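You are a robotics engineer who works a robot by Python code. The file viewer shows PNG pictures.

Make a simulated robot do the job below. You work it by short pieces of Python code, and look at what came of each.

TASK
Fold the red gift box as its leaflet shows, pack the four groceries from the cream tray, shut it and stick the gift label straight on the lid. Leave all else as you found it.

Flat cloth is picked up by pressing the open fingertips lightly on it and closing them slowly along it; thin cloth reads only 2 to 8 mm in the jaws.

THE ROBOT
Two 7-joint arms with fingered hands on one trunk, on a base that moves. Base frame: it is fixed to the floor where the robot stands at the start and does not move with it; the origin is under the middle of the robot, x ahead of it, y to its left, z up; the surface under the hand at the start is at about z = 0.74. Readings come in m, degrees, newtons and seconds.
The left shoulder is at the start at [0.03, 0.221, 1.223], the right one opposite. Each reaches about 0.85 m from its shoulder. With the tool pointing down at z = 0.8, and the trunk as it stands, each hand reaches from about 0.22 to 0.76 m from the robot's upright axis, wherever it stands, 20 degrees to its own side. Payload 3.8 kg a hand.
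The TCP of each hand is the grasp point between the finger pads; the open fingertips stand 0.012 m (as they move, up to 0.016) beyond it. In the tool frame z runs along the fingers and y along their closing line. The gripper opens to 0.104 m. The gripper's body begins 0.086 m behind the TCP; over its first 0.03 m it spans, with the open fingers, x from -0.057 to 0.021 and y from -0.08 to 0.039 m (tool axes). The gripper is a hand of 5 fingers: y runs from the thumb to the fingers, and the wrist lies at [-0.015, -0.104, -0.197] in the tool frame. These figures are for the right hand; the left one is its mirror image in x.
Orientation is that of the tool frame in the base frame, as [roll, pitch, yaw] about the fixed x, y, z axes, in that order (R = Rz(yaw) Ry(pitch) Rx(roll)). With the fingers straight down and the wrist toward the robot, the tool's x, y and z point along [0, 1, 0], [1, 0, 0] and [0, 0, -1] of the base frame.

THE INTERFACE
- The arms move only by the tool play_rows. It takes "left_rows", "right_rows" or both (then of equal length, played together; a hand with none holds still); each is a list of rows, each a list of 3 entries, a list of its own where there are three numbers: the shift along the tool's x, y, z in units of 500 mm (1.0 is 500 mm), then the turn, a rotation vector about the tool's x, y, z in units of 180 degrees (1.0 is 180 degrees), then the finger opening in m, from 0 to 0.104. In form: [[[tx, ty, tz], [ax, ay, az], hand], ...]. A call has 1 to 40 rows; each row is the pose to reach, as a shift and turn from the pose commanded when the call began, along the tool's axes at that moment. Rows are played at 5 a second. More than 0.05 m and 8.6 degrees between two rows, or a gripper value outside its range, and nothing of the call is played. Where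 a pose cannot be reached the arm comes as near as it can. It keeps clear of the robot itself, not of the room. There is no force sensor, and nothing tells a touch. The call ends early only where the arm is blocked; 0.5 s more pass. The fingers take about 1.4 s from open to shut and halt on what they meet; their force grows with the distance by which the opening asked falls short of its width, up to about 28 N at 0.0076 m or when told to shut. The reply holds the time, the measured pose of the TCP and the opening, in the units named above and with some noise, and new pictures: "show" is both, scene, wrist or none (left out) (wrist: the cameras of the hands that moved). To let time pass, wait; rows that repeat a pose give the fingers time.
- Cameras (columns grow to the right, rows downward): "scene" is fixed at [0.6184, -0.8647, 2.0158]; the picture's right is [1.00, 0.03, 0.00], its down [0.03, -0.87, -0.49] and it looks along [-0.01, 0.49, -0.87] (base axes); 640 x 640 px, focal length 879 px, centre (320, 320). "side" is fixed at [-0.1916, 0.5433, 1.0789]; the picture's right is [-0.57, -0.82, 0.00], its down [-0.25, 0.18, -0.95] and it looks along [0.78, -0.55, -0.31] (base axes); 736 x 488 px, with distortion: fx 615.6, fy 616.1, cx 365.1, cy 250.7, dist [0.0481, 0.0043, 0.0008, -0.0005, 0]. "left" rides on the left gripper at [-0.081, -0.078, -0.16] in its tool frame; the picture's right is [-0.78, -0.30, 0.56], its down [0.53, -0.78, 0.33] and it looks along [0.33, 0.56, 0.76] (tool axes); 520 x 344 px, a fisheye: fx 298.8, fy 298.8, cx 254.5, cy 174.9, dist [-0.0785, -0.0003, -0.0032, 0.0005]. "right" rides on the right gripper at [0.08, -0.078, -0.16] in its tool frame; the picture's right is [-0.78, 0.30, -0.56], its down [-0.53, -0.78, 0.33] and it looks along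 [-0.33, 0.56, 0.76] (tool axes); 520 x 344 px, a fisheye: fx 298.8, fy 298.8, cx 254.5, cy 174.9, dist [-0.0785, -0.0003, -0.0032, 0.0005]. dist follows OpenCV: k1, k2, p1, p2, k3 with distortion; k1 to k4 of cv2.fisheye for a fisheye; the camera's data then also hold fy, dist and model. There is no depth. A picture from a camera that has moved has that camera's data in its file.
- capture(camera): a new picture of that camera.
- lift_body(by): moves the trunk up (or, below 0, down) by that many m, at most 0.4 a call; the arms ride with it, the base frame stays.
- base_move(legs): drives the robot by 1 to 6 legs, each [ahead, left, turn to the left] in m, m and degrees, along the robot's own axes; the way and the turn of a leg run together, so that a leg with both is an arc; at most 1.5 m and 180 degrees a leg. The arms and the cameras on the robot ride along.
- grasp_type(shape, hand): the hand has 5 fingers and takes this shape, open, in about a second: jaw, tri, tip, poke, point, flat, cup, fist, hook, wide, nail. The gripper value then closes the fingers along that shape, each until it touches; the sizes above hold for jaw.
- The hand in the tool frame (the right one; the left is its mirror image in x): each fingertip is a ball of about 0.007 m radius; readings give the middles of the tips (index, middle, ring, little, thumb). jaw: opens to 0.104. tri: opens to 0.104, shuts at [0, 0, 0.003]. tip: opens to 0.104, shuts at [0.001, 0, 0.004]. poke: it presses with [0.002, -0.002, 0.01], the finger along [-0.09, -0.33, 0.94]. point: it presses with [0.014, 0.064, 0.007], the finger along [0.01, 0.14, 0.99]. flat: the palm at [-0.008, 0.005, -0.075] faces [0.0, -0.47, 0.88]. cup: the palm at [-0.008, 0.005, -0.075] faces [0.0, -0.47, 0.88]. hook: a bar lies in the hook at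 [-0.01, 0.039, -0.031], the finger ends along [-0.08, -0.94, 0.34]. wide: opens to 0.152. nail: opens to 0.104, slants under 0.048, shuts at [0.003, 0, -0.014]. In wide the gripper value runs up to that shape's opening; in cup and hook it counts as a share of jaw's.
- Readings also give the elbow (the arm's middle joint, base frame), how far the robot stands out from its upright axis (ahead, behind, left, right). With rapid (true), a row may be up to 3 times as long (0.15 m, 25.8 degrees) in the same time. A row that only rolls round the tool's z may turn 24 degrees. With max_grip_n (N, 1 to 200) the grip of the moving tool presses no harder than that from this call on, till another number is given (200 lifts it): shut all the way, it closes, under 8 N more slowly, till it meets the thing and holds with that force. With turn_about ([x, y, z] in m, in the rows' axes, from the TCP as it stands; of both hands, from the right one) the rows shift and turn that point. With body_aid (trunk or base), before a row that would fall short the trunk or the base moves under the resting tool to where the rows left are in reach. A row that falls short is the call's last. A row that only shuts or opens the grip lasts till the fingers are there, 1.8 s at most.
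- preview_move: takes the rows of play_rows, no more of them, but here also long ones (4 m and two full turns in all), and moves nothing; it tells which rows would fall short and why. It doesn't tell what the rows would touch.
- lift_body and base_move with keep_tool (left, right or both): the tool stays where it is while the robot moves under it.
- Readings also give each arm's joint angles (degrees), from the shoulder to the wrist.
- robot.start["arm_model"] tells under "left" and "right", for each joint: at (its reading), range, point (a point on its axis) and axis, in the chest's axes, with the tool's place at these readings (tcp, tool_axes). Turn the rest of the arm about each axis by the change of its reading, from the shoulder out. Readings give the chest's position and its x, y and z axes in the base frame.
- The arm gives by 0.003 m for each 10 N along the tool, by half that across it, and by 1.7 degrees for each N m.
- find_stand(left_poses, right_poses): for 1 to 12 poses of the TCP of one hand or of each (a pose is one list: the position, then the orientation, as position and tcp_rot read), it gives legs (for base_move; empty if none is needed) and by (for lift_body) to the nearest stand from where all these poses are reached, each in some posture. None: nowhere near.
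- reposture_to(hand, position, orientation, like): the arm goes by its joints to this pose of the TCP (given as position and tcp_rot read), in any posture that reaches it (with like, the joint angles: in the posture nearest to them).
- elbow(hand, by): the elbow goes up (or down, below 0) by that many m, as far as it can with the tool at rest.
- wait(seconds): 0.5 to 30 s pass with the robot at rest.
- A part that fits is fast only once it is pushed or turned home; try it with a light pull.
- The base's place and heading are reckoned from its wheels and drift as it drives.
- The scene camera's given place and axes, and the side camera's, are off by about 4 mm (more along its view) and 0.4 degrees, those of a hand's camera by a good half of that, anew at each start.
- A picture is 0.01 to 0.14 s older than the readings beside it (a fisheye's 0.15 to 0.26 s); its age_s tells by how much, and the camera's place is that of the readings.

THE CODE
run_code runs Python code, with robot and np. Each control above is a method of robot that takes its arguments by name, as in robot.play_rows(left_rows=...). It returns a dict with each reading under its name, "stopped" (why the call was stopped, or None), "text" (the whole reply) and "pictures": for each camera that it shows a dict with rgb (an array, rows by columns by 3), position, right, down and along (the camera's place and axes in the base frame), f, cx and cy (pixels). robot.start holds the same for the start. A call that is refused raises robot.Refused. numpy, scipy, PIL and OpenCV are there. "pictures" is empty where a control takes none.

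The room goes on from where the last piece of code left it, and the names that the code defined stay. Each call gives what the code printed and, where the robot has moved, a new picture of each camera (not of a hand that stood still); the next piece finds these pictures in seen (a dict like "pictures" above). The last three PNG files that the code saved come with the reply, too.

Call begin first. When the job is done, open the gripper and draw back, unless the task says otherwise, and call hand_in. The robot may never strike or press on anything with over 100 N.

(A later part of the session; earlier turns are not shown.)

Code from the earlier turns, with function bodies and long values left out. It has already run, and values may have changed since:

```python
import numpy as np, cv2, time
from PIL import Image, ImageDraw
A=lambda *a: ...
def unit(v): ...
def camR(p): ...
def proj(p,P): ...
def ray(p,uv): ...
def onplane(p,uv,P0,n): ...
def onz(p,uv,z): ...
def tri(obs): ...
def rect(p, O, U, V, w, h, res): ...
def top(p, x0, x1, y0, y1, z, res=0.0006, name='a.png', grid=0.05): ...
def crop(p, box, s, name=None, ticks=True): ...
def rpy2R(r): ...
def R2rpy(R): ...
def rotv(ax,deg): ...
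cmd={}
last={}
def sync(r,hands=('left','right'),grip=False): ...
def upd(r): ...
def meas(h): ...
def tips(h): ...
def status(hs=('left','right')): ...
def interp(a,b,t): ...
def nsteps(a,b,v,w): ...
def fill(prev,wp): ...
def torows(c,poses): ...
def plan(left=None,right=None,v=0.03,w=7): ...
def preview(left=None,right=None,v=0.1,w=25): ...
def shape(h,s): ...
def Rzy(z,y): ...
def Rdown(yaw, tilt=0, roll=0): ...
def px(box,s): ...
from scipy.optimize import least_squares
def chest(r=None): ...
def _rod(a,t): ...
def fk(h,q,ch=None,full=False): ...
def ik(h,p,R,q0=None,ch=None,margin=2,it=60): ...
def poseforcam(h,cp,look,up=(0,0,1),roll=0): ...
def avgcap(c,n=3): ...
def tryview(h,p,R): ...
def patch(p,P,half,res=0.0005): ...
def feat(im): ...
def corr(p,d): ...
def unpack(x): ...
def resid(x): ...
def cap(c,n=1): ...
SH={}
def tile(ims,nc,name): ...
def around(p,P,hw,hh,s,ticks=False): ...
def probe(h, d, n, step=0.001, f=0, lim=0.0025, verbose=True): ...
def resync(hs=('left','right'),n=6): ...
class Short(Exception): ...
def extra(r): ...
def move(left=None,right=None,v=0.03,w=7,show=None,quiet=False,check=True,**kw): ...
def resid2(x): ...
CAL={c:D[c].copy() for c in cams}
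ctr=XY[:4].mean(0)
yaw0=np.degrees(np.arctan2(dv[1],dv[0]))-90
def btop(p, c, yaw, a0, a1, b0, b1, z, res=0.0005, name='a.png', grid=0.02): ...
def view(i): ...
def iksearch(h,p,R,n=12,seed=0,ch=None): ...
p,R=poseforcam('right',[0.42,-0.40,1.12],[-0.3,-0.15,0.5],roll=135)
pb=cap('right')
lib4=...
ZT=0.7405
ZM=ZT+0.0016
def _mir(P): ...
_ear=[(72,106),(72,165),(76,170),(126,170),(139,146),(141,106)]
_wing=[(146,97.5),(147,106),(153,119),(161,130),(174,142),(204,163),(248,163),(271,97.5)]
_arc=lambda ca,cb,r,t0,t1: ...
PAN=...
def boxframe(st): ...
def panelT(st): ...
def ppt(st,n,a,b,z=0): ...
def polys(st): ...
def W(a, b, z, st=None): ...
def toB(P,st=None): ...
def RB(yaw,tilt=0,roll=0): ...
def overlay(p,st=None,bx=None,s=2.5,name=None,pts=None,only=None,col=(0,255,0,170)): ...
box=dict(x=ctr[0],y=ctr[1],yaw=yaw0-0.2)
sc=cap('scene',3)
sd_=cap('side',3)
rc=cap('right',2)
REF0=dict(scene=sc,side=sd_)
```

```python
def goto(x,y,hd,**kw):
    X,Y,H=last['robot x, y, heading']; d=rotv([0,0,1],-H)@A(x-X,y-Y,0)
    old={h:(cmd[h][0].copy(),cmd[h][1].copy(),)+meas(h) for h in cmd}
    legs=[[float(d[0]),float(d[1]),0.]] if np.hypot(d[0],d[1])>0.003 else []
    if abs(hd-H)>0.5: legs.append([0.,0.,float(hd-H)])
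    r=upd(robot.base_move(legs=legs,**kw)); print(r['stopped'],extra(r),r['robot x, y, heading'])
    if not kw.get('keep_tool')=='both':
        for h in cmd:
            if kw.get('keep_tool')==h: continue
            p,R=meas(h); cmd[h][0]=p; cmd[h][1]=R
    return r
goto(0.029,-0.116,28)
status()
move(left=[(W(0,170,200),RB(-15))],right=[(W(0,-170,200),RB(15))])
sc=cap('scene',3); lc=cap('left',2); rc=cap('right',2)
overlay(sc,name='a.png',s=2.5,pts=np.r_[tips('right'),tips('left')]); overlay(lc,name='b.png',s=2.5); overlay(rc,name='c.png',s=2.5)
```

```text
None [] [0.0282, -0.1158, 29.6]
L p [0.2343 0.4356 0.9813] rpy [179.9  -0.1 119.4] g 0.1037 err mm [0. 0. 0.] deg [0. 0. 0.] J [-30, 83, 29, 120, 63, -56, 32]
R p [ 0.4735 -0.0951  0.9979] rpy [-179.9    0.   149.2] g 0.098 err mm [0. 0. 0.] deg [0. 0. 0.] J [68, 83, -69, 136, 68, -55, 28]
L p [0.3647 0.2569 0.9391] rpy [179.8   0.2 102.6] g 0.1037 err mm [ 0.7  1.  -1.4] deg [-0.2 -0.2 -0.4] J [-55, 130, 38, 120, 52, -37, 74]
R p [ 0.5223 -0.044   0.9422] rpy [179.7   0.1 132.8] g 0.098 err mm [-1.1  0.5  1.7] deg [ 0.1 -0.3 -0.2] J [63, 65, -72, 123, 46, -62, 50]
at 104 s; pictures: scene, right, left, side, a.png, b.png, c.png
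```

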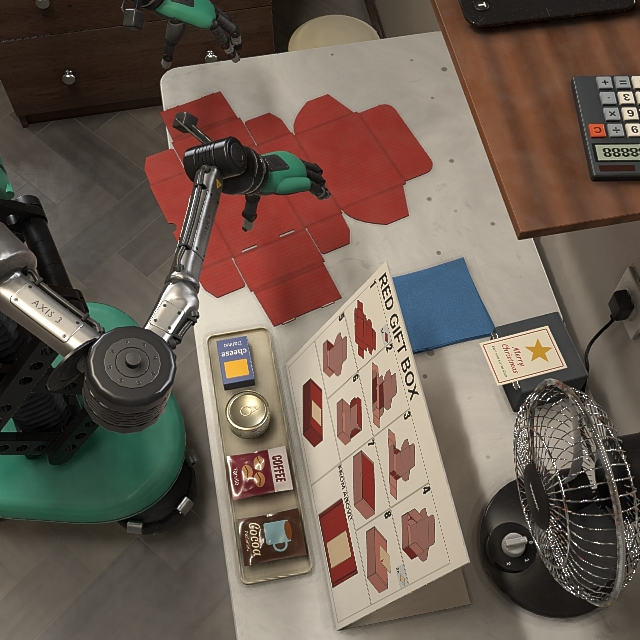

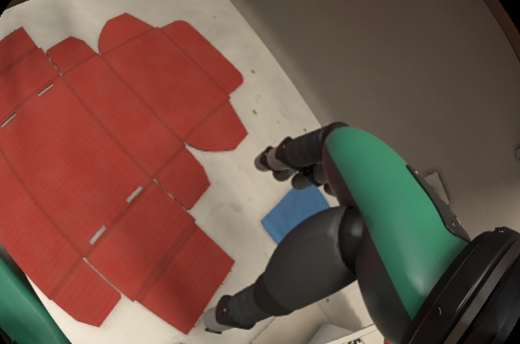

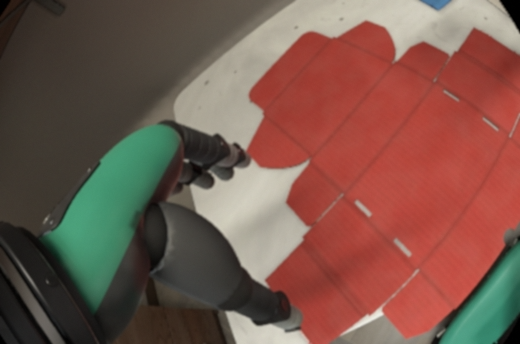

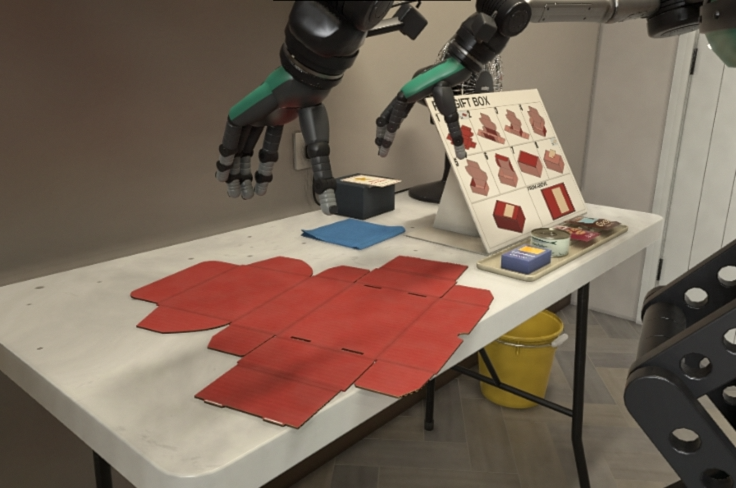

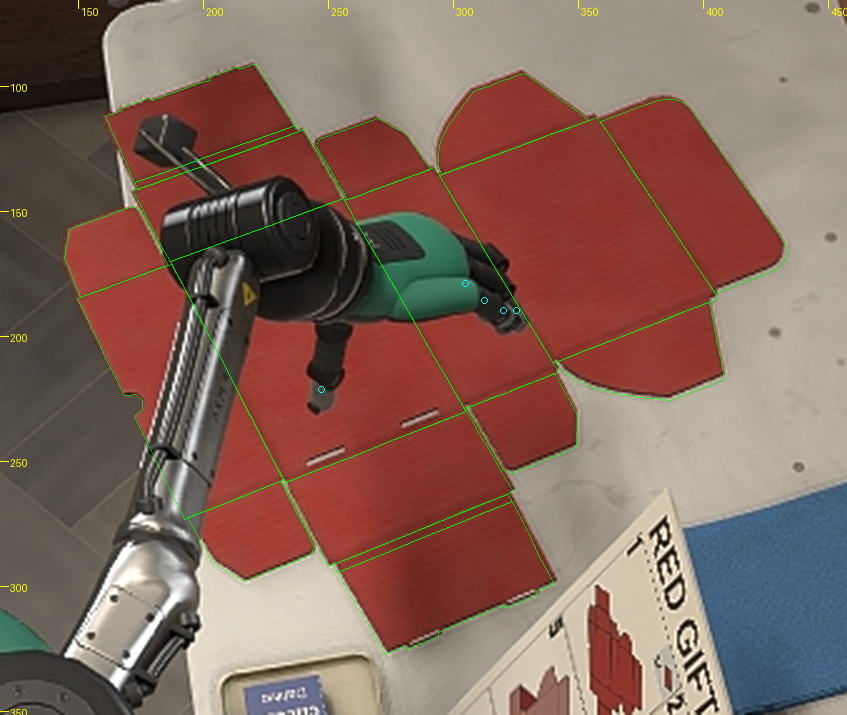

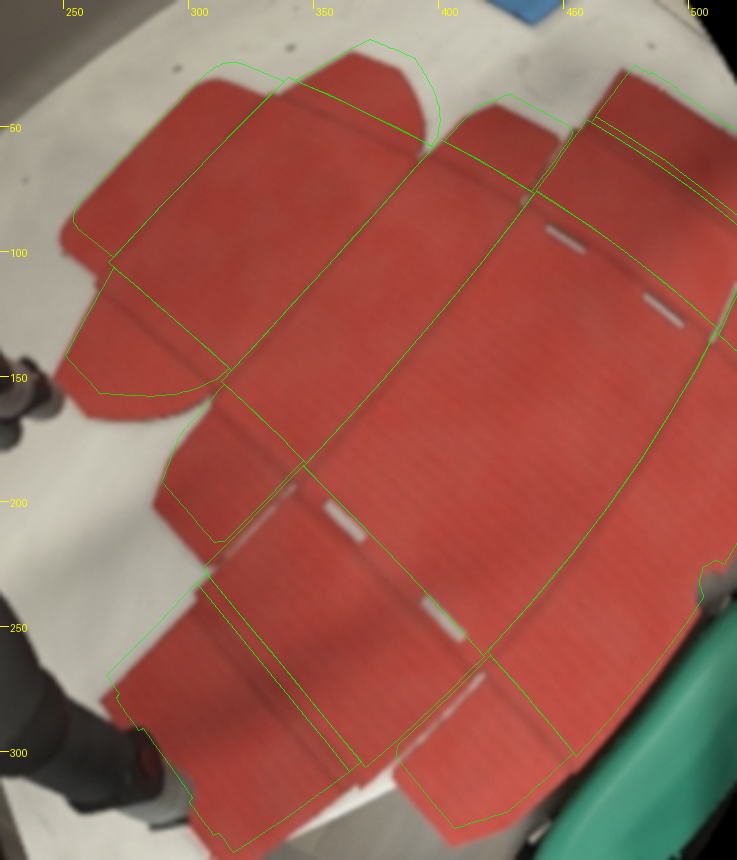

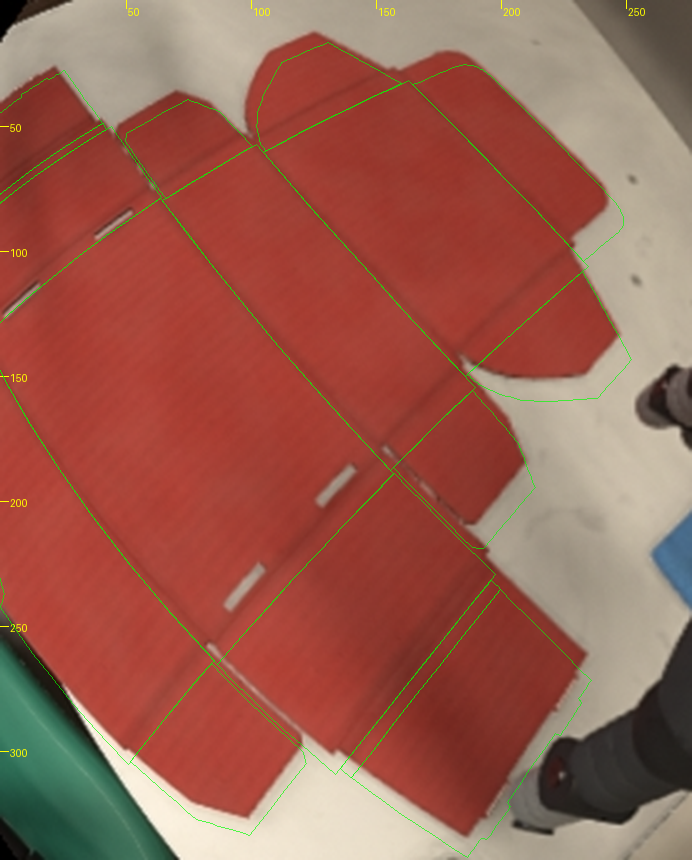

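```python
lib5 = r'''
ODO=[np.eye(3),np.zeros(3)]
def upd(r):
    last.clear(); last.update({k:v for k,v in r.items() if k!='pictures'}); R,t=ODO
    if 'left_position' not in r: return r
    for k in ('left_position','right_position','left_elbow','right_elbow','chest position'): last[k]=R@A(r[k])+t
    for k in ('left_tcp_rot','right_tcp_rot'): last[k]=R2rpy(R@rpy2R(r[k]))
    last['chest axes']=A(r['chest axes'])@R.T
    x,y,h=r['robot x, y, heading']; p=R@A(x,y,0)+t; last['robot x, y, heading']=[p[0],p[1],h+R2rpy(R)[2]]
    return r
def sync(r=None,hands=('left','right'),grip=False):
    for h in hands:
        p,R=meas(h); cmd[h]=[p,R,cmd[h][2]]
def xf(p,R,t):
    q=dict(p); q['position']=R@p['position']+t
    for k in ('right','down','along'): q[k]=R@p[k]
    return q
def cap(c,n=1):
    ps=[]
    for _ in range(n):
        r=robot.capture(camera=c); upd(r); ps.append(r['pictures'][c])
    p=dict(ps[-1]); p['rgb']=np.mean([q['rgb'] for q in ps],0).astype(np.uint8)
    for k in ('position','right','down','along'): p[k]=np.mean([q[k] for q in ps],0)
    q=corr(p,CAL[c])
    if c in ('left','right'): q=xf(q,*ODO)
    q['name']=c
    return q
def applyodo(dx,dy,dyaw,c):
    # true = Rz(dyaw)(p-c)+c+d
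    R=rotv([0,0,1],dyaw+1e-9); c=A(c[0],c[1],0); t=c+A(dx,dy,0)-R@c
    ODO[0],ODO[1]=R@ODO[0],R@ODO[1]+t
    for h in cmd: cmd[h][0]=R@cmd[h][0]+t; cmd[h][1]=R@cmd[h][1]
    upd(robot.wait(seconds=0.5))
def inpoly(P2,poly):
    x,y=P2[:,0,None],P2[:,1,None]; x1,y1=poly[:,0],poly[:,1]; x2,y2=np.roll(x1,-1),np.roll(y1,-1)
    return (np.sum(((y1>y)!=(y2>y))&(x<(x2-x1)*(y-y1)/(y2-y1+1e-12)+x1),1)%2)==1
def visible(st,cam,P,eps=0.004):
    T=panelT(st); vis=np.ones(len(P),bool); o=cam['position']
    for n,(R,t) in T.items():
        ol=(o-t)@R; Pl=(P-t)@R; d=Pl-ol; s=-ol[2]/(d[:,2]+1e-12); H=ol+d*s[:,None]
        vis&=~((s>0)&((1-s)*np.linalg.norm(d,axis=1)>eps)&(np.abs(Pl[:,2])>0.002)&inpoly(H[:,:2],A(PAN[n][2])/1000))
    return vis
def edgepts(step=7):
    out=[]
    for n in PAN:
        if n[0]=='M': continue
        Q=A(PAN[n][2])
        for i in range(len(Q)):
            a,b=Q[i],Q[(i+1)%len(Q)]; L=np.linalg.norm(b-a)
            if L<9: continue
            for t in (np.arange(int(L/step))+.5)/int(L/step):
                out.append((n,np.r_[a+(b-a)*t,0]/1000,np.r_[(b-a)/L,0]))
    return out
EP=edgepts(); EPn=np.array([e[0] for e in EP]); EPp=np.array([e[1] for e in EP]); EPd=np.array([e[2] for e in EP])
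def eworld(st,idx=None):
    T=panelT(st); P=np.zeros_like(EPp); Dd=np.zeros_like(EPp)
    for n,(R,t) in T.items():
        m=EPn==n; P[m]=EPp[m]@R.T+t; Dd[m]=EPd[m]@R.T
    return P,Dd
def redness(im):
    f=im.astype(np.float32); return (f[...,0]-f[...,1])/(f[...,0]+f[...,1]+12)
def fitbox(pics,keys,st=None,rng=(10,6,3,2),only=None,prior=None,verbose=True):
    st=dict(st or box); st0=dict(st)
    for k in keys: st.setdefault(k,0); st0.setdefault(k,0)
    pre=[]
    for p in pics:
        f=cv2.GaussianBlur(p['rgb'],(0,0),0.6).astype(np.float32); pre.append((redness(f),np.log(f[...,0]+15),f.sum(2)))
    sc_={k:(0.001 if k in('x','y','dz') else 1.) for k in keys}
    for N in rng:
        P,Dd=eworld(st); obs=[]
        for p,(rd,lg,br) in zip(pics,pre):
            uv=proj(p,P); uv2=proj(p,P+Dd*0.002); tg=uv2-uv; ln=np.linalg.norm(tg,axis=1); tg/=ln[:,None]+1e-9; nr=np.c_[-tg[:,1],tg[:,0]]
            H,Wd=rd.shape; ok=visible(st,p,P)&(uv[:,0]>N+3)&(uv[:,0]<Wd-N-4)&(uv[:,1]>N+3)&(uv[:,1]<H-N-4)&(ln>0.25)
            if only is not None: ok&=np.isin(EPn,only)
            idx=np.where(ok)[0]
            if len(idx)==0: continue
            s=np.arange(-N-2,N+2.01,0.5); G=(uv[idx,None]+nr[idx,None]*s[None,:,None]).astype(np.float32)
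            smp=lambda im:np.mean([cv2.remap(im,(G[...,0]+k*tg[idx,0,None]).astype(np.float32),(G[...,1]+k*tg[idx,1,None]).astype(np.float32),cv2.INTER_LINEAR) for k in(-1.5,0,1.5)],0)
            r_,l_,b_=smp(rd),smp(lg),smp(br)
            ra,rb=r_[:,:-8],r_[:,8:]; isr=lambda r:r>0.28
            both=isr(ra)&isr(rb); one=isr(ra)^isr(rb)
            other=np.where(isr(ra),b_[:,8:],b_[:,:-8])
            g=np.where(one,np.abs(r_[:,6:-2]-r_[:,2:-6])*np.where(other>260,1,0.35),0)+np.where(both,np.abs(l_[:,6:-2]-l_[:,2:-6])*0.6,0)
            ss=s[4:-4]; g=g*(1-0.3*np.abs(ss)/N); j=g.argmax(1); gm=g.max(1); k=gm>0.045
            obs.append((p,idx[k],uv[idx[k]]+nr[idx[k]]*ss[j[k],None],nr[idx[k]],np.minimum(1,gm[k]/0.15)))
        def f(x):
            s2=dict(st); s2.update({k:x[i]*sc_[k] for i,k in enumerate(keys)}); P,_=eworld(s2)
            r=[w*np.sum((proj(p,P[i])-q)*n,1) for p,i,q,n,w in obs if len(i)]
            return np.concatenate(r+[[(x[i]-st0[k]/sc_[k])*(prior or {}).get(k,0.03) for i,k in enumerate(keys)]])
        so=least_squares(f,[st[k]/sc_[k] for k in keys],loss='cauchy',f_scale=max(0.7,N/4),max_nfev=12)
        st.update({k:so.x[i]*sc_[k] for i,k in enumerate(keys)})
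    if verbose: print('fit',{k:round(float(st[k]),4 if k in('x','y','dz') else 1) for k in keys},'n',[len(o[1]) for o in obs],'med %.2f'%np.median(np.abs(so.fun)))
    return st
'''
open('lib5.py','w').write(lib5); exec(lib5)
K3=['x','y','yaw']
s0=fitbox([REF0['scene']],K3); s0b=fitbox([REF0['side']],K3)
s1=fitbox([lc],K3,rng=(14,8,4,2)); s2=fitbox([rc],K3,rng=(14,8,4,2)); s3=fitbox([lc,rc],K3,s1)
overlay(lc,s3,name='b.png',s=2.5); overlay(rc,s3,name='c.png',s=2.5)
```

```text
fit {'x': 0.4433, 'y': 0.1072, 'yaw': 28.4} n [382] med 0.03
fit {'x': 0.4464, 'y': 0.1035, 'yaw': 28.7} n [366] med 0.02
fit {'x': 0.4371, 'y': 0.1135, 'yaw': 29.6} n [294] med 0.11
fit {'x': 0.4409, 'y': 0.1154, 'yaw': 29.6} n [283] med 0.01
fit {'x': 0.4396, 'y': 0.1141, 'yaw': 29.9} n [298, 283] med 0.49
at 104 s; pictures: b.png, c.png
```

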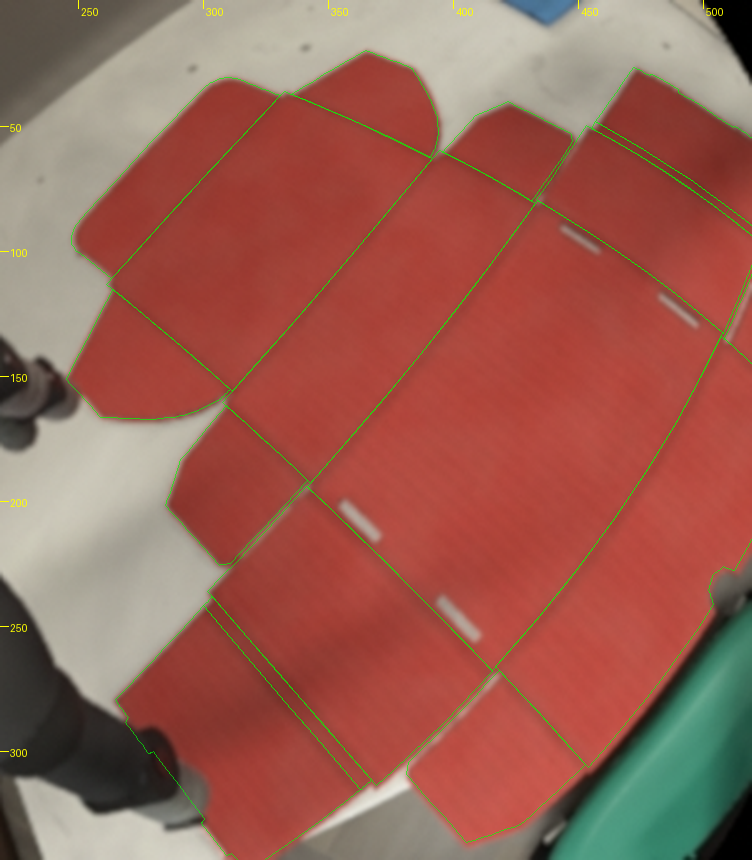

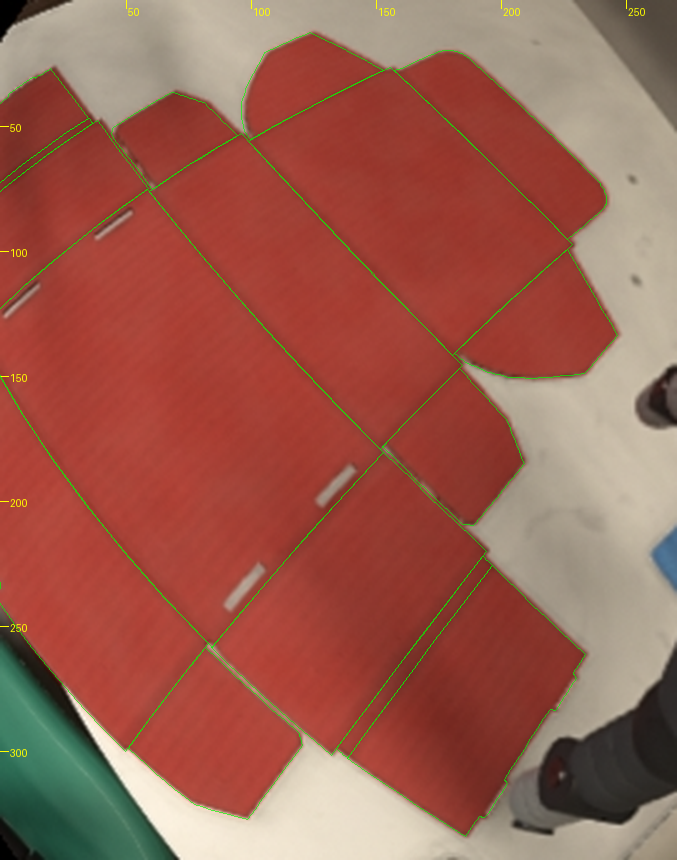

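```python
applyodo(0.0045,-0.0083,-1.4,(0.4392,0.1143))
box=dict(x=0.4437,y=0.1062,yaw=28.3)
print(last['robot x, y, heading']); status()
ims=[]
for s in ['jaw','nail','point','poke','flat','wide']:
    sdp,_,_,(p,R),ft=SH[s]; res=0.0005
    im=Image.fromarray(rect(sdp,p+R@A(0.003,0.12,-0.22),-R[:,1],R[:,2],0.28,0.25,res)); d=ImageDraw.Draw(im,'RGBA')
    for y in np.arange(-0.14,0.121,0.02): d.line([((0.12-y)/res,0),((0.12-y)/res,im.height)],fill=(0,255,255,50)); d.text(((0.12-y)/res+2,2),'%d'%round(y*1000),fill=(255,255,0,255))
    for z in np.arange(-0.2,0.03,0.02): d.line([(0,(z+0.22)/res),(im.width,(z+0.22)/res)],fill=(0,255,255,50)); d.text((2,(z+0.22)/res),'%d'%round(z*1000),fill=(255,255,0,255))
    ims.append(im)
tile(ims,3,'a.png')
```

```text
[np.float64(0.027200843510847818), np.float64(-0.11398968758517908), np.float64(28.200000001000003)]
L p [0.3729 0.2505 0.9391] rpy [179.8   0.2 101.2] g 0.1037 err mm [ 1.   1.1 -1.4] deg [-0.2 -0.2 -0.4] J [-55, 130, 38, 120, 52, -37, 74]
R p [ 0.5231 -0.0543  0.942 ] rpy [179.7   0.1 131.4] g 0.098 err mm [-0.9  0.5  1.5] deg [ 0.1 -0.3 -0.2] J [63, 65, -72, 123, 46, -62, 50]
at 107 s; pictures: scene, side, a.png
```

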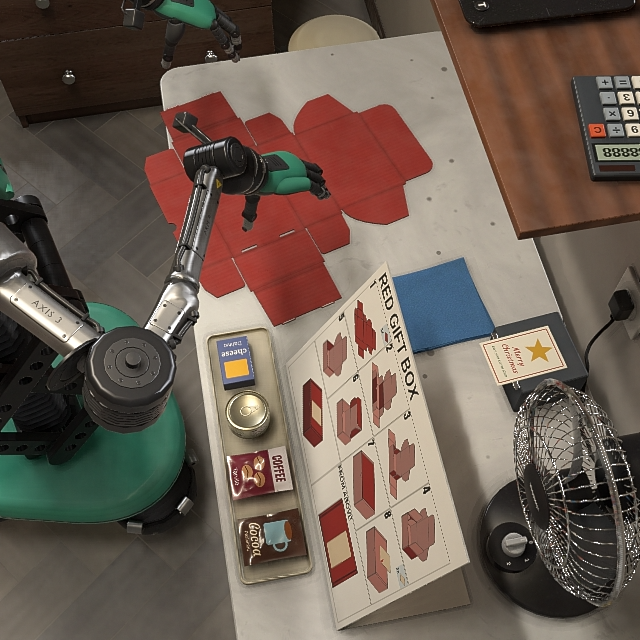

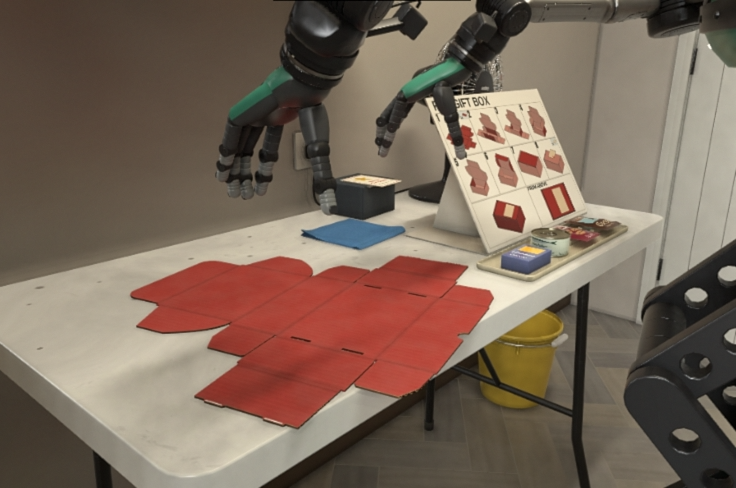

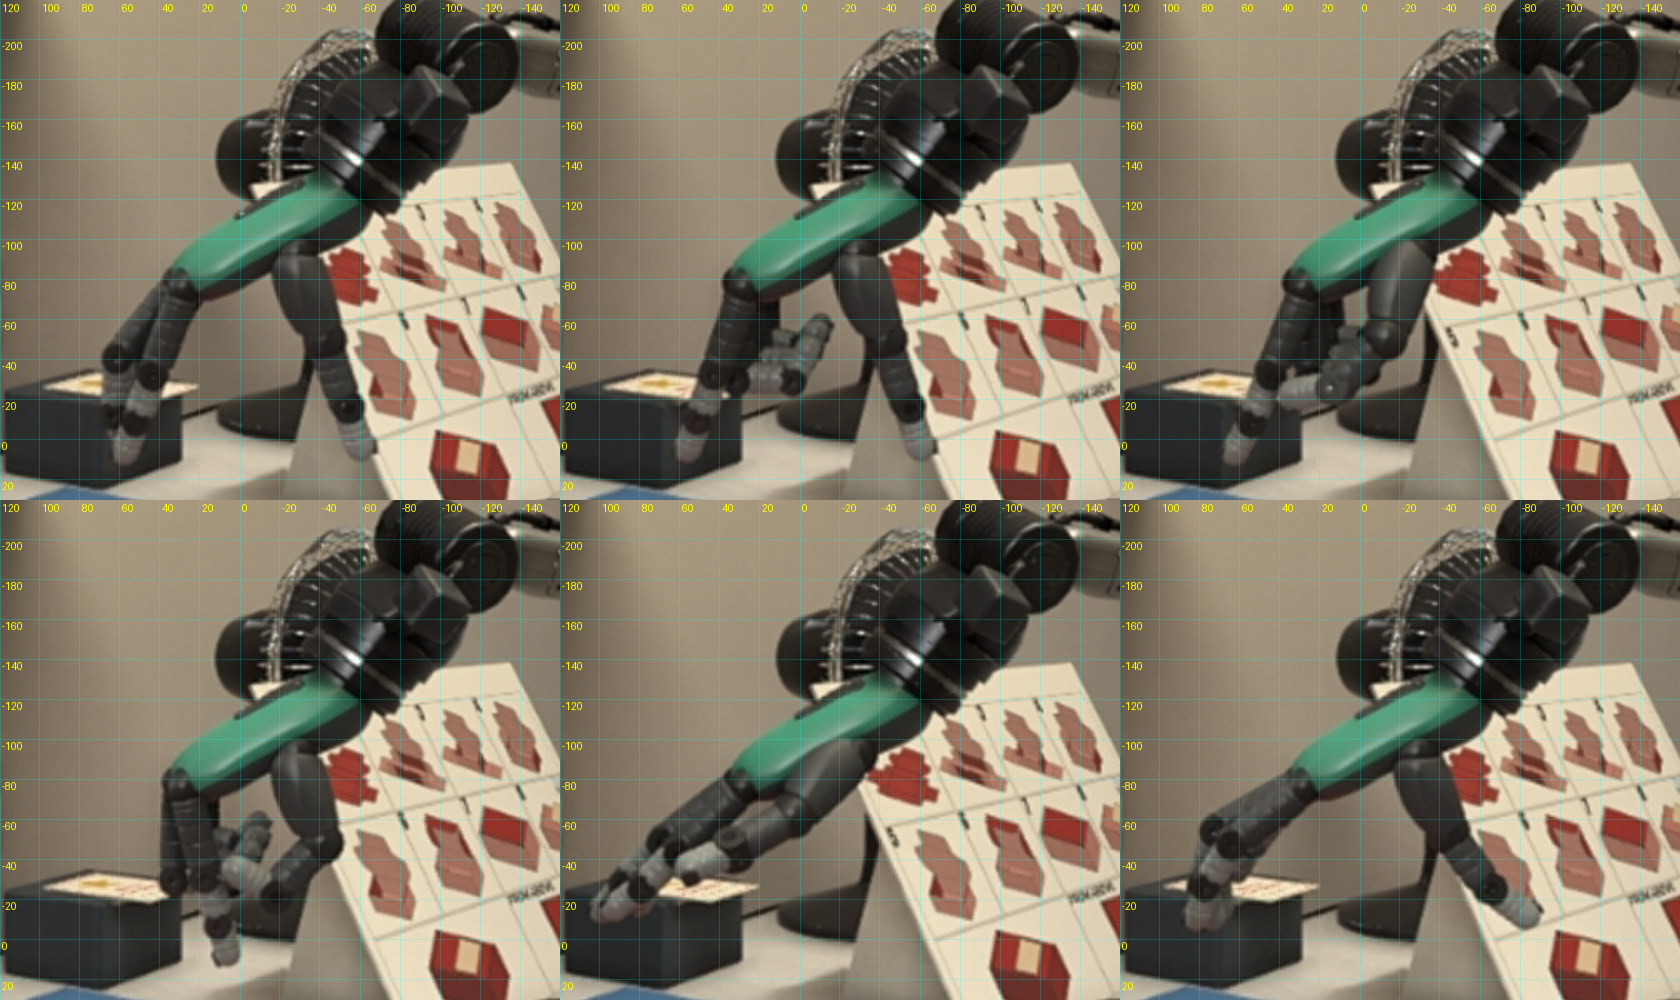

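```python
def at(h,f,P,R): return (A(P)-R@A(last[h+'_fingertips'])[f],R)
def btips(h): return np.round(toB(tips(h)),1)
move(right=[(W(35,-120,120),RB(75),0.104),(W(35,-120,25),)],left=[(W(-100,110,120),RB(-10,10),0.06)])
print(last['left_fingertips'],last['right_fingertips'])
move(right=[(W(35,-120,11),)],v=0.008); print(btips('right'))
RL=RB(-10,18)
move(left=[at('left',4,W(-165,75,40),RL)]); print(btips('left'))
overlay(cap('side'),bx=(130,120,560,470),s=3,name='a.png',pts=np.r_[tips('left'),tips('right')])
```

```text
Traceback (most recent call last):
  File "code24", line 4, in <module>
    move(right=[(W(35,-120,120),RB(75),0.104),(W(35,-120,25),)],left=[(W(-100,110,120),RB(-10,10),0.06)])
    ~~~~^^^^^^^^^^^^^^^^^^^^^^^^^^^^^^^^^^^^^^^^^^^^^^^^^^^^^^^^^^^^^^^^^^^^^^^^^^^^^^^^^^^^^^^^^^^^^^^^^
  File "code15", line 16, in move
    raise Short('rows %d-%d of %d: '%(i,j,n)+pv['text'])
Short: rows 0-13 of 13: left hand would fall short: row 9, 10, 11, 12, 13 (row 9: joint 1, 2 at its end (1 is at the shoulder); short by 0.006 m and 1.0 degrees; another posture of the arm reaches the last pose; with body_aid the robot looks for a place from which the rows are in reach)
left fingertips at the last pose, as now bent (base frame): [[0.354, 0.174, 0.866], [0.349, 0.191, 0.865], [0.344, 0.207, 0.869], [0.333, 0.219, 0.888], [0.243, 0.141, 0.847]]
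right fingertips at the last pose, as now bent (base frame): [[0.508, 0.081, 0.764], [0.524, 0.087, 0.763], [0.539, 0.092, 0.767], [0.555, 0.093, 0.786], [0.544, -0.031, 0.765]]
at 109 s; pictures: scene, side
```

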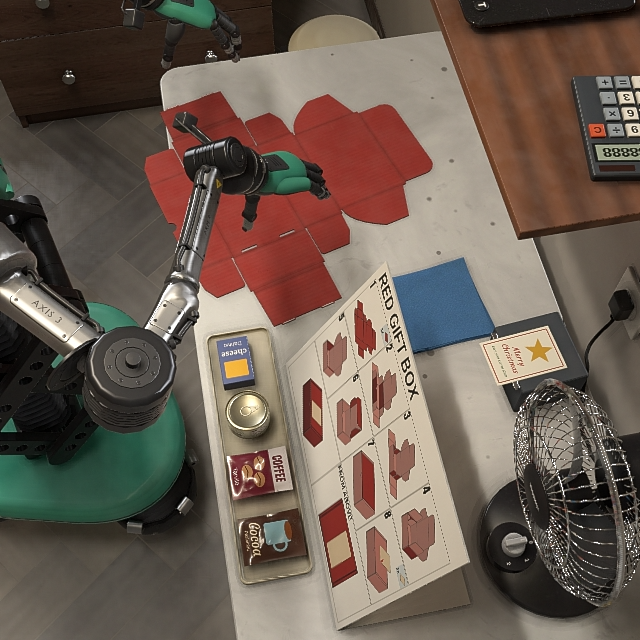

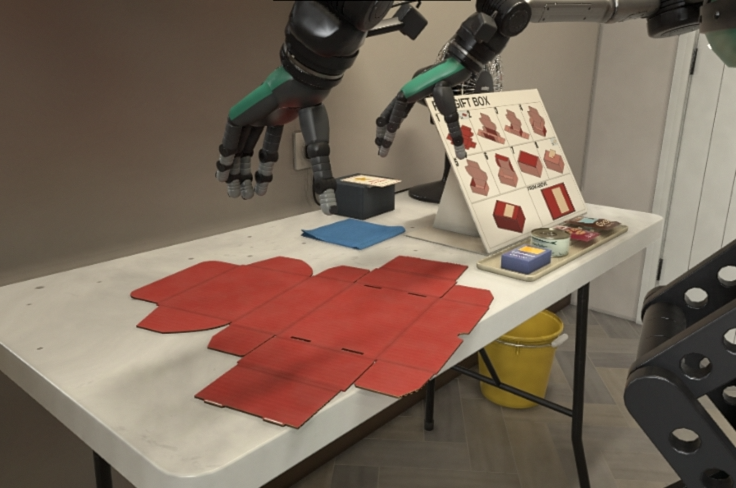

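```python
def repost(h,p,R,like=None):
    Ro,t=ODO; kw={}
    if like is not None: kw['like']=[float(x) for x in like]
    r=upd(robot.reposture_to(hand=h,position=(Ro.T@(A(p)-t)).tolist(),orientation=R2rpy(Ro.T@R).tolist(),**kw))
    print(r['stopped'],extra(r)); cmd[h][0]=A(p); cmd[h][1]=R
    if r['stopped']: sync(hands=[h])
    status([h]); return r
p,R=W(-20,190,200),RB(-15)
q,e=ik('left',p,R,[55,55,-65,120,45,-65,45]); print(q,e)
repost('left',p,R,q); print(toB(last['left_elbow']))
```

```text
[ 53.2449  68.004  -61.9017 126.3048  46.6422 -62.7191  46.4035] 0.00014763007163943028
None []
L p [0.3366 0.2641 0.9399] rpy [180.    0.  103.4] g 0.1037 err mm [ 0.6  0.1 -0.6] deg [ 0.  -0.   0.1] J [51, 67, -60, 126, 46, -63, 46]
[-327.5774  482.4844  404.    ]
at 115 s; pictures: scene, left, side
```

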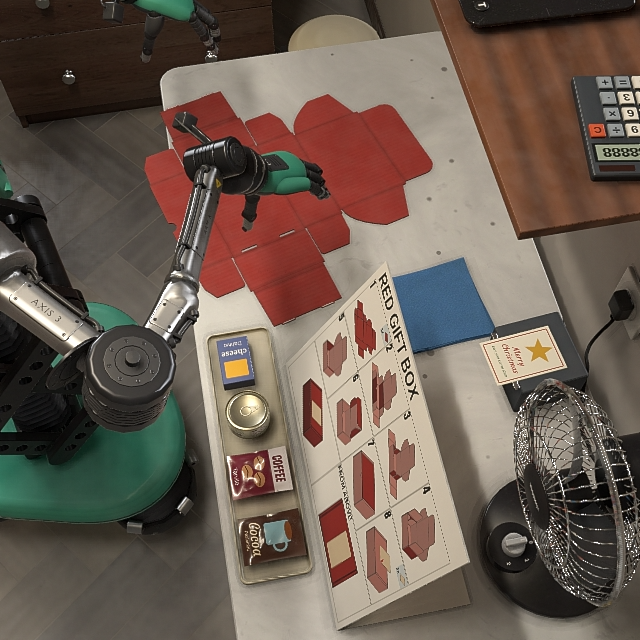

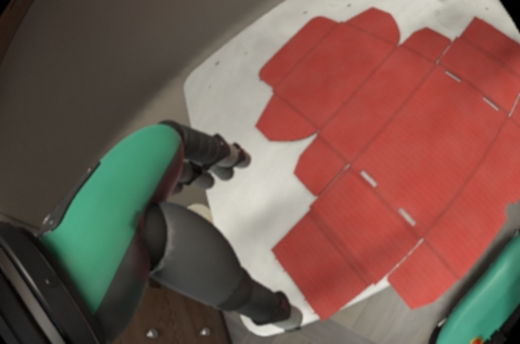

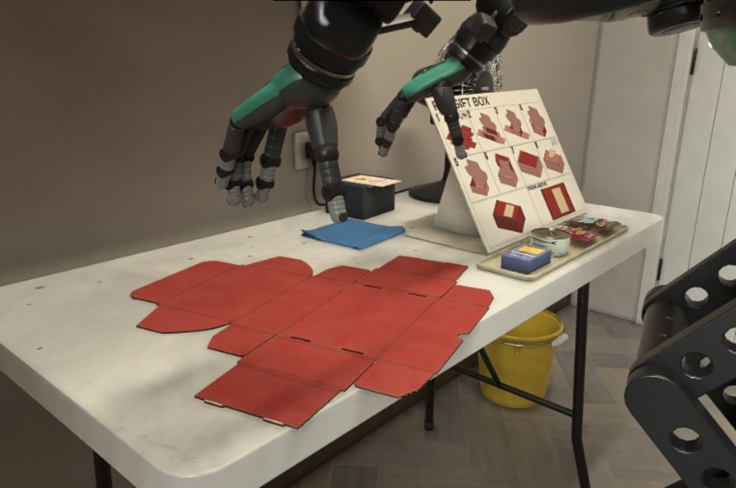

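```python
move(right=[(W(35,-120,120),RB(75),0.104),(W(35,-120,25),)],left=[(W(-90,110,100),RB(-15,10),0.06)])
print(last['left_fingertips'],last['right_fingertips'])
move(right=[(W(35,-120,11),)],v=0.008); print(btips('right'))
RL=RB(-15,18)
move(left=[at('left',4,W(-165,75,30),RL)]); print(btips('left'))
overlay(cap('side'),bx=(130,120,560,470),s=3,name='a.png',pts=np.r_[tips('left'),tips('right')])
```

```text
L p [0.3121 0.1601 0.8402] rpy [169.8   0.  103.4] g 0.0612 err mm [-0.2 -0.3 -0.3] deg [ 0.  -0.2  0.1] J [31, 58, -69, 132, 1, -61, 69]
R p [0.5306 0.0174 0.7656] rpy [-179.9   -0.1 -167. ] g 0.098 err mm [-0.8  0.2  0.1] deg [-0.1  0.1 -0.3] J [57, 38, -77, 73, 97, -46, -57]
[[-0.0067, 0.0368, 0.0046], [0.0115, 0.0369, 0.0034], [0.0272, 0.0385, -0.0001], [0.042, 0.0393, -0.0123], [-0.0002, -0.0375, 0.0028]] [[0.0059, 0.0575, 0.0022], [-0.0117, 0.0586, 0.0034], [-0.0273, 0.0603, -0.0001], [-0.0435, 0.0574, -0.0186], [0.0004, -0.0604, 0.0021]]
R p [0.5309 0.0177 0.7536] rpy [ 179.7    0.  -167. ] g 0.0973 err mm [-0.5  0.6  2.1] deg [ 0.3  0.1 -0.3] J [55, 37, -77, 71, 98, -46, -59]
[[  44.3  -62.2   11.2]
 [  61.1  -65.8   10.1]
 [  77.1  -68.3   13.5]
 [  91.9  -75.4   32. ]
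 [  18.5 -177.4   10.7]]
L p [0.2962 0.1016 0.786 ] rpy [162.3   0.2 103.5] g 0.0612 err mm [-0.4 -0.6  1.2] deg [-0.3  0.2  0.2] J [20, 50, -77, 125, -28, -61, 81]
[[ -98.5   50.1   52.3]
 [ -94.1   67.8   53.4]
 [ -89.6   82.8   57.2]
 [ -88.7   97.9   69. ]
 [-165.8   74.5   31.4]]
Traceback (most recent call last):
  File "code26", line 7, in <module>
    overlay(cap('side'),bx=(130,120,560,470),s=3,name='a.png',pts=np.r_[tips('left'),tips('right')])
                                                                        ~~~~^^^^^^^^
KeyError: 'left_position'
at 122 s; pictures: scene, right, left, side
```

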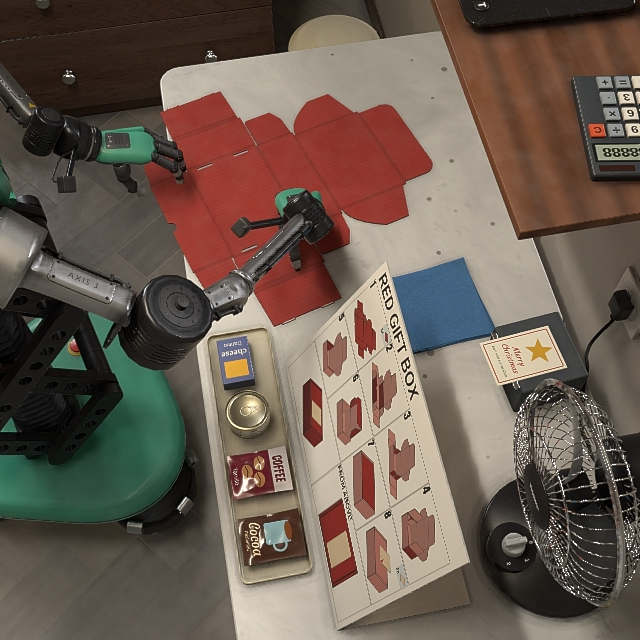

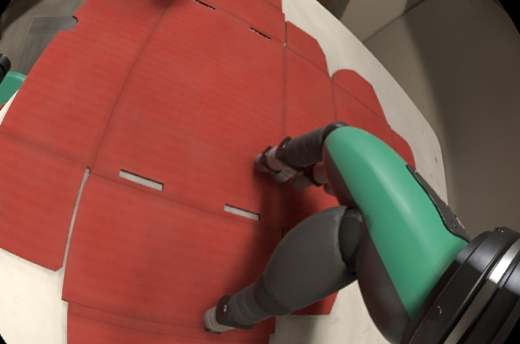

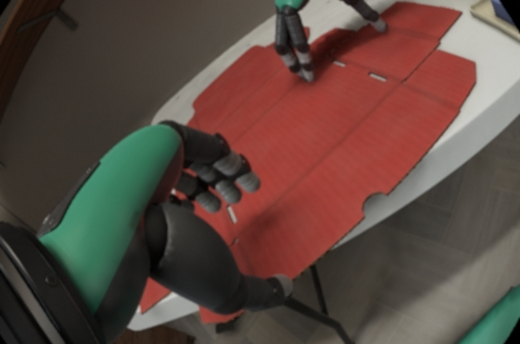

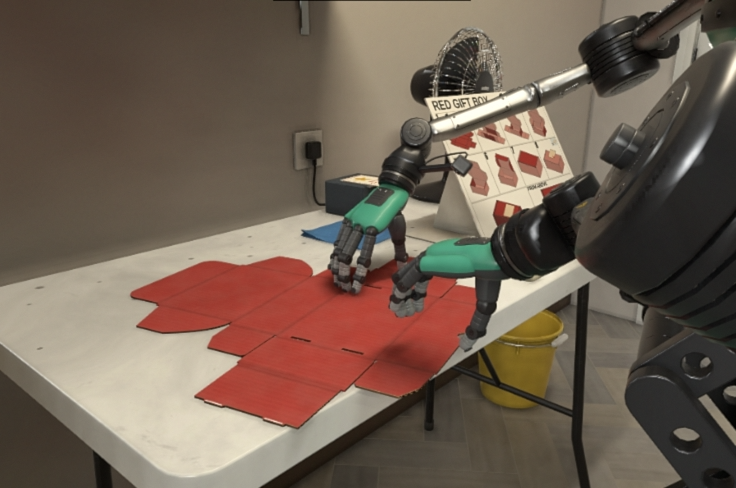

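```python
_upd0=upd
def upd(r):
    if 'left_position' not in r: return r
    return _upd0(r)
upd(robot.wait(seconds=0.5))
def polF(r,ph,b): return W(-69.5-r*np.cos(np.radians(ph)),b,1.6+r*np.sin(np.radians(ph)))
TH=A(last['left_fingertips'])[4]
thp=lambda P,R=None:(P-(RL if R is None else R)@TH,RL if R is None else R)
move(left=[thp(W(-162,75,-5))],v=0.015); print(btips('left')[[0,4]])
ims=[]
for seg in [[(80,-5)],[(78.5,2),(78,10)],[(76,20),(73,30)],[(68,40),(64,48)]]:
    move(left=[thp(polF(r,ph,75)) for r,ph in seg],v=0.005); print(btips('left')[4],last['left_fingertips'][4])
    ims.append(crop(cap('side'),(300,220,540,420),2.5))
move(left=[thp(polF(90,35,75)),thp(polF(100,20,75))],v=0.006)
ims.append(crop(cap('side'),(300,220,540,420),2.5))
upd(robot.wait(seconds=3))
ims.append(crop(cap('side'),(300,220,540,420),2.5))
tile(ims,3,'a.png')
```

```text
L p [0.2987 0.105  0.7509] rpy [162.3   0.2 103.5] g 0.0612 err mm [-0.6  1.4  1.1] deg [-0.3  0.2  0.2] J [19, 47, -77, 118, -32, -57, 84]
[[ -94.6   51.9   17.2]
 [-162.    76.4   -3.7]]
L p [0.3099 0.1108 0.7502] rpy [162.3   0.2 103.6] g 0.0613 err mm [-0.7  1.1  0.8] deg [-0.3  0.2  0.3] J [20, 46, -76, 117, -30, -56, 84]
[-149.5   76.1   -4.4] [-0.0002, -0.0375, 0.0028]
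L p [0.3126 0.1119 0.7703] rpy [162.3   0.2 103.6] g 0.0599 err mm [-0.5  0.8  0.4] deg [-0.3  0.2  0.3] J [22, 48, -76, 120, -27, -58, 82]
[-146.5   75.8   15.7] [-0.0002, -0.0375, 0.0028]
L p [0.3264 0.1188 0.7927] rpy [161.8   0.  103.6] g 0.0598 err mm [ 1.3  1.3 -0.2] deg [ 0.  -0.2  0.3] J [24, 49, -75, 123, -23, -59, 79]
[-131.    75.3   37.8] [-0.0002, -0.0375, 0.0028]
L p [0.3428 0.1265 0.8043] rpy [161.9   0.1 103.5] g 0.0598 err mm [-0.3 -0.7  0.4] deg [-0.1 -0.1  0.2] J [26, 48, -73, 122, -19, -58, 77]
[-112.9   74.4   49.5] [-0.0002, -0.0375, 0.0028]
L p [0.2977 0.1031 0.7907] rpy [161.8   0.1 103.5] g 0.0598 err mm [-0.3  0.1  0.1] deg [-0.1 -0.2  0.2] J [21, 50, -77, 126, -28, -61, 81]
at 135 s; pictures: scene, left, side, a.png
```

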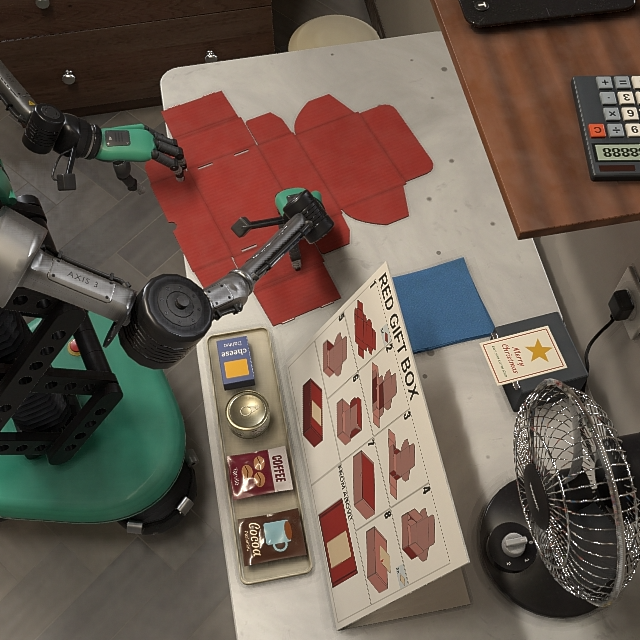

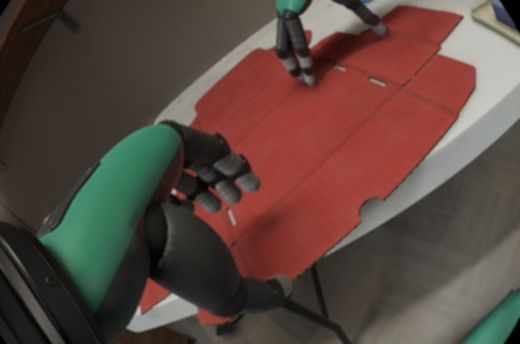

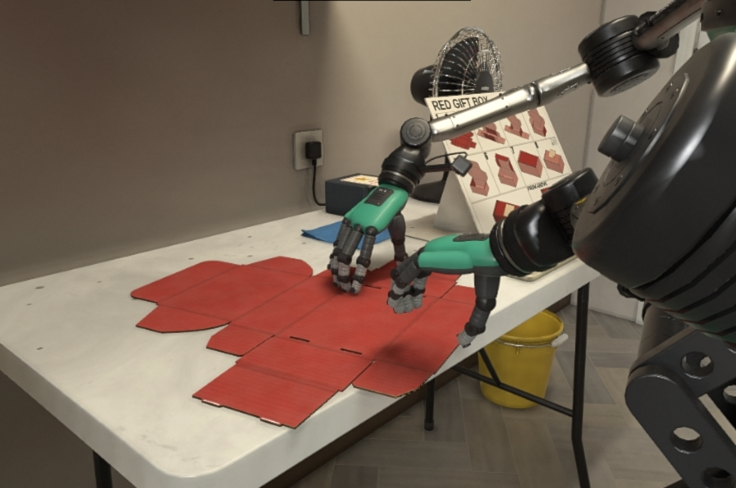

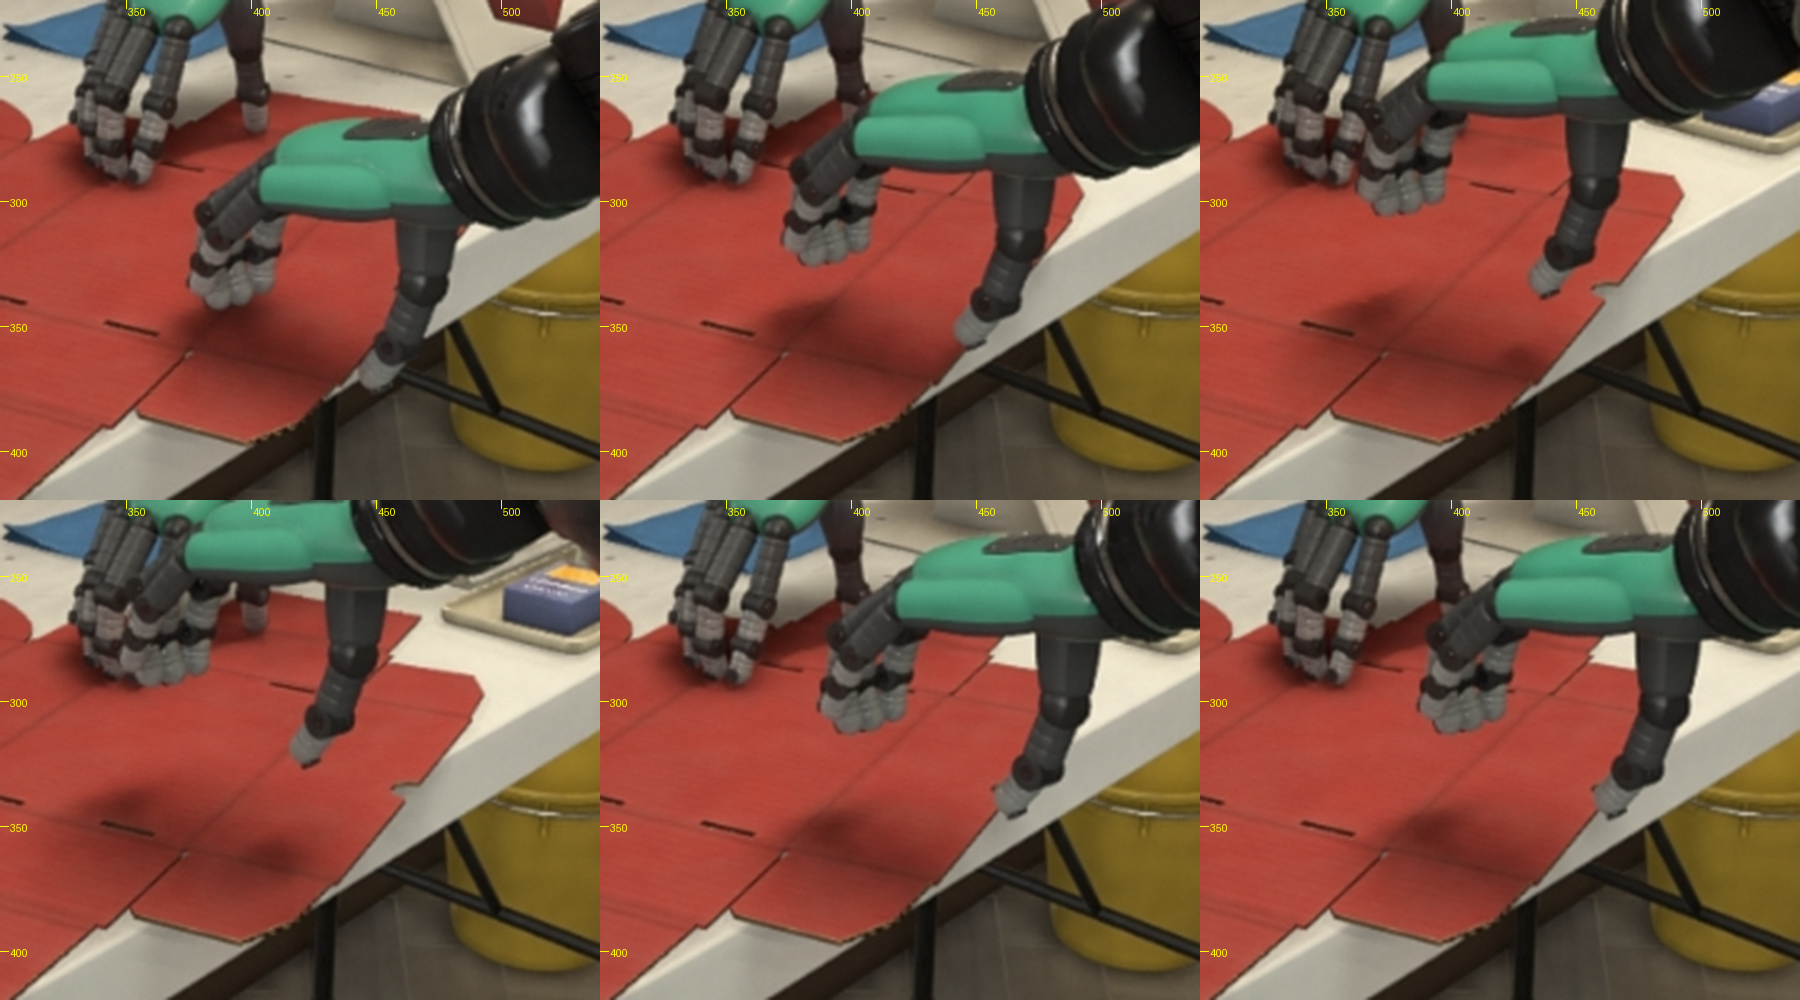

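```python
box=fitbox([cap('scene',2),cap('left')],K3)
move(left=[thp(W(-165,75,70))],quiet=True)
shape('left','nail'); move(left=[(None,None,0.046)],quiet=True); upd(robot.wait(seconds=0.5)); print(last['left_fingertips'])
TH=A(last['left_fingertips'])[4]; RL=RB(-15,27)
move(left=[thp(W(-162,75,40)),thp(W(-160,75,-10))],v=0.015); print(btips('left')[[0,4]])
ims=[crop(cap('side'),(300,220,540,420),2.5)]
move(left=[thp(W(-136,75,-10))],v=0.006); print(btips('left')[[0,4]])
ims.append(crop(cap('side'),(300,220,540,420),2.5))
for seg in [[(67,0),(67,10)],[(66,20),(65,30)],[(64,40),(63,48)]]:
    move(left=[thp(polF(r,ph,75)) for r,ph in seg],v=0.005); print(btips('left')[4],last['left_fingertips'][4])
    ims.append(crop(cap('side'),(300,220,540,420),2.5))
tile(ims,3,'a.png')
```

```text
fit {'x': 0.4428, 'y': 0.1078, 'yaw': 27.9} n [354, 230] med 0.38
[[-0.0004, 0.0307, -0.0139], [0.0086, -0.0035, -0.0472], [0.0254, -0.0072, -0.0552], [0.0374, -0.0077, -0.062], [-0.0009, -0.0309, -0.0146]]
L p [0.2995 0.1083 0.7303] rpy [153.2   0.3 103. ] g 0.0454 err mm [ 0.2  0.8 -1.2] deg [-0.3  0.1  0. ] J [16, 46, -80, 111, -52, -54, 99]
[[-105.9   61.9   16.1]
 [-159.5   75.6  -11.1]]
L p [0.3194 0.1189 0.732 ] rpy [153.2   0.2 103. ] g 0.0454 err mm [-1.2  0.1  0.5] deg [-0.2  0.1  0. ] J [18, 45, -78, 109, -49, -52, 98]
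[[ -83.4   62.    17.8]
 [-137.    75.6   -9.4]]
L p [0.3212 0.1201 0.7548] rpy [153.2   0.2 103.1] g 0.0455 err mm [0.2 1.  0. ] deg [-0.2  0.1  0.1] J [18, 47, -77, 114, -46, -53, 94]
[-135.    74.7   12.5] [-0.0019, -0.0312, -0.0137]
L p [0.3292 0.124  0.7756] rpy [153.1   0.3 102.9] g 0.0461 err mm [-0.4  0.4 -0. ] deg [-0.3  0.  -0.1] J [20, 48, -76, 117, -42, -54, 91]
[-125.7   75.7   33.6] [-0.0007, -0.031, -0.014]
L p [0.3406 0.1311 0.7896] rpy [152.9  -0.1 103.1] g 0.045 err mm [-1.5  0.9 -0.3] deg [ 0.1 -0.1  0.2] J [22, 49, -76, 118, -38, -54, 89]
[-112.5   76.1   48.6] [-0.0012, -0.0305, -0.0151]
at 148 s; pictures: scene, right, left, side, a.png
```

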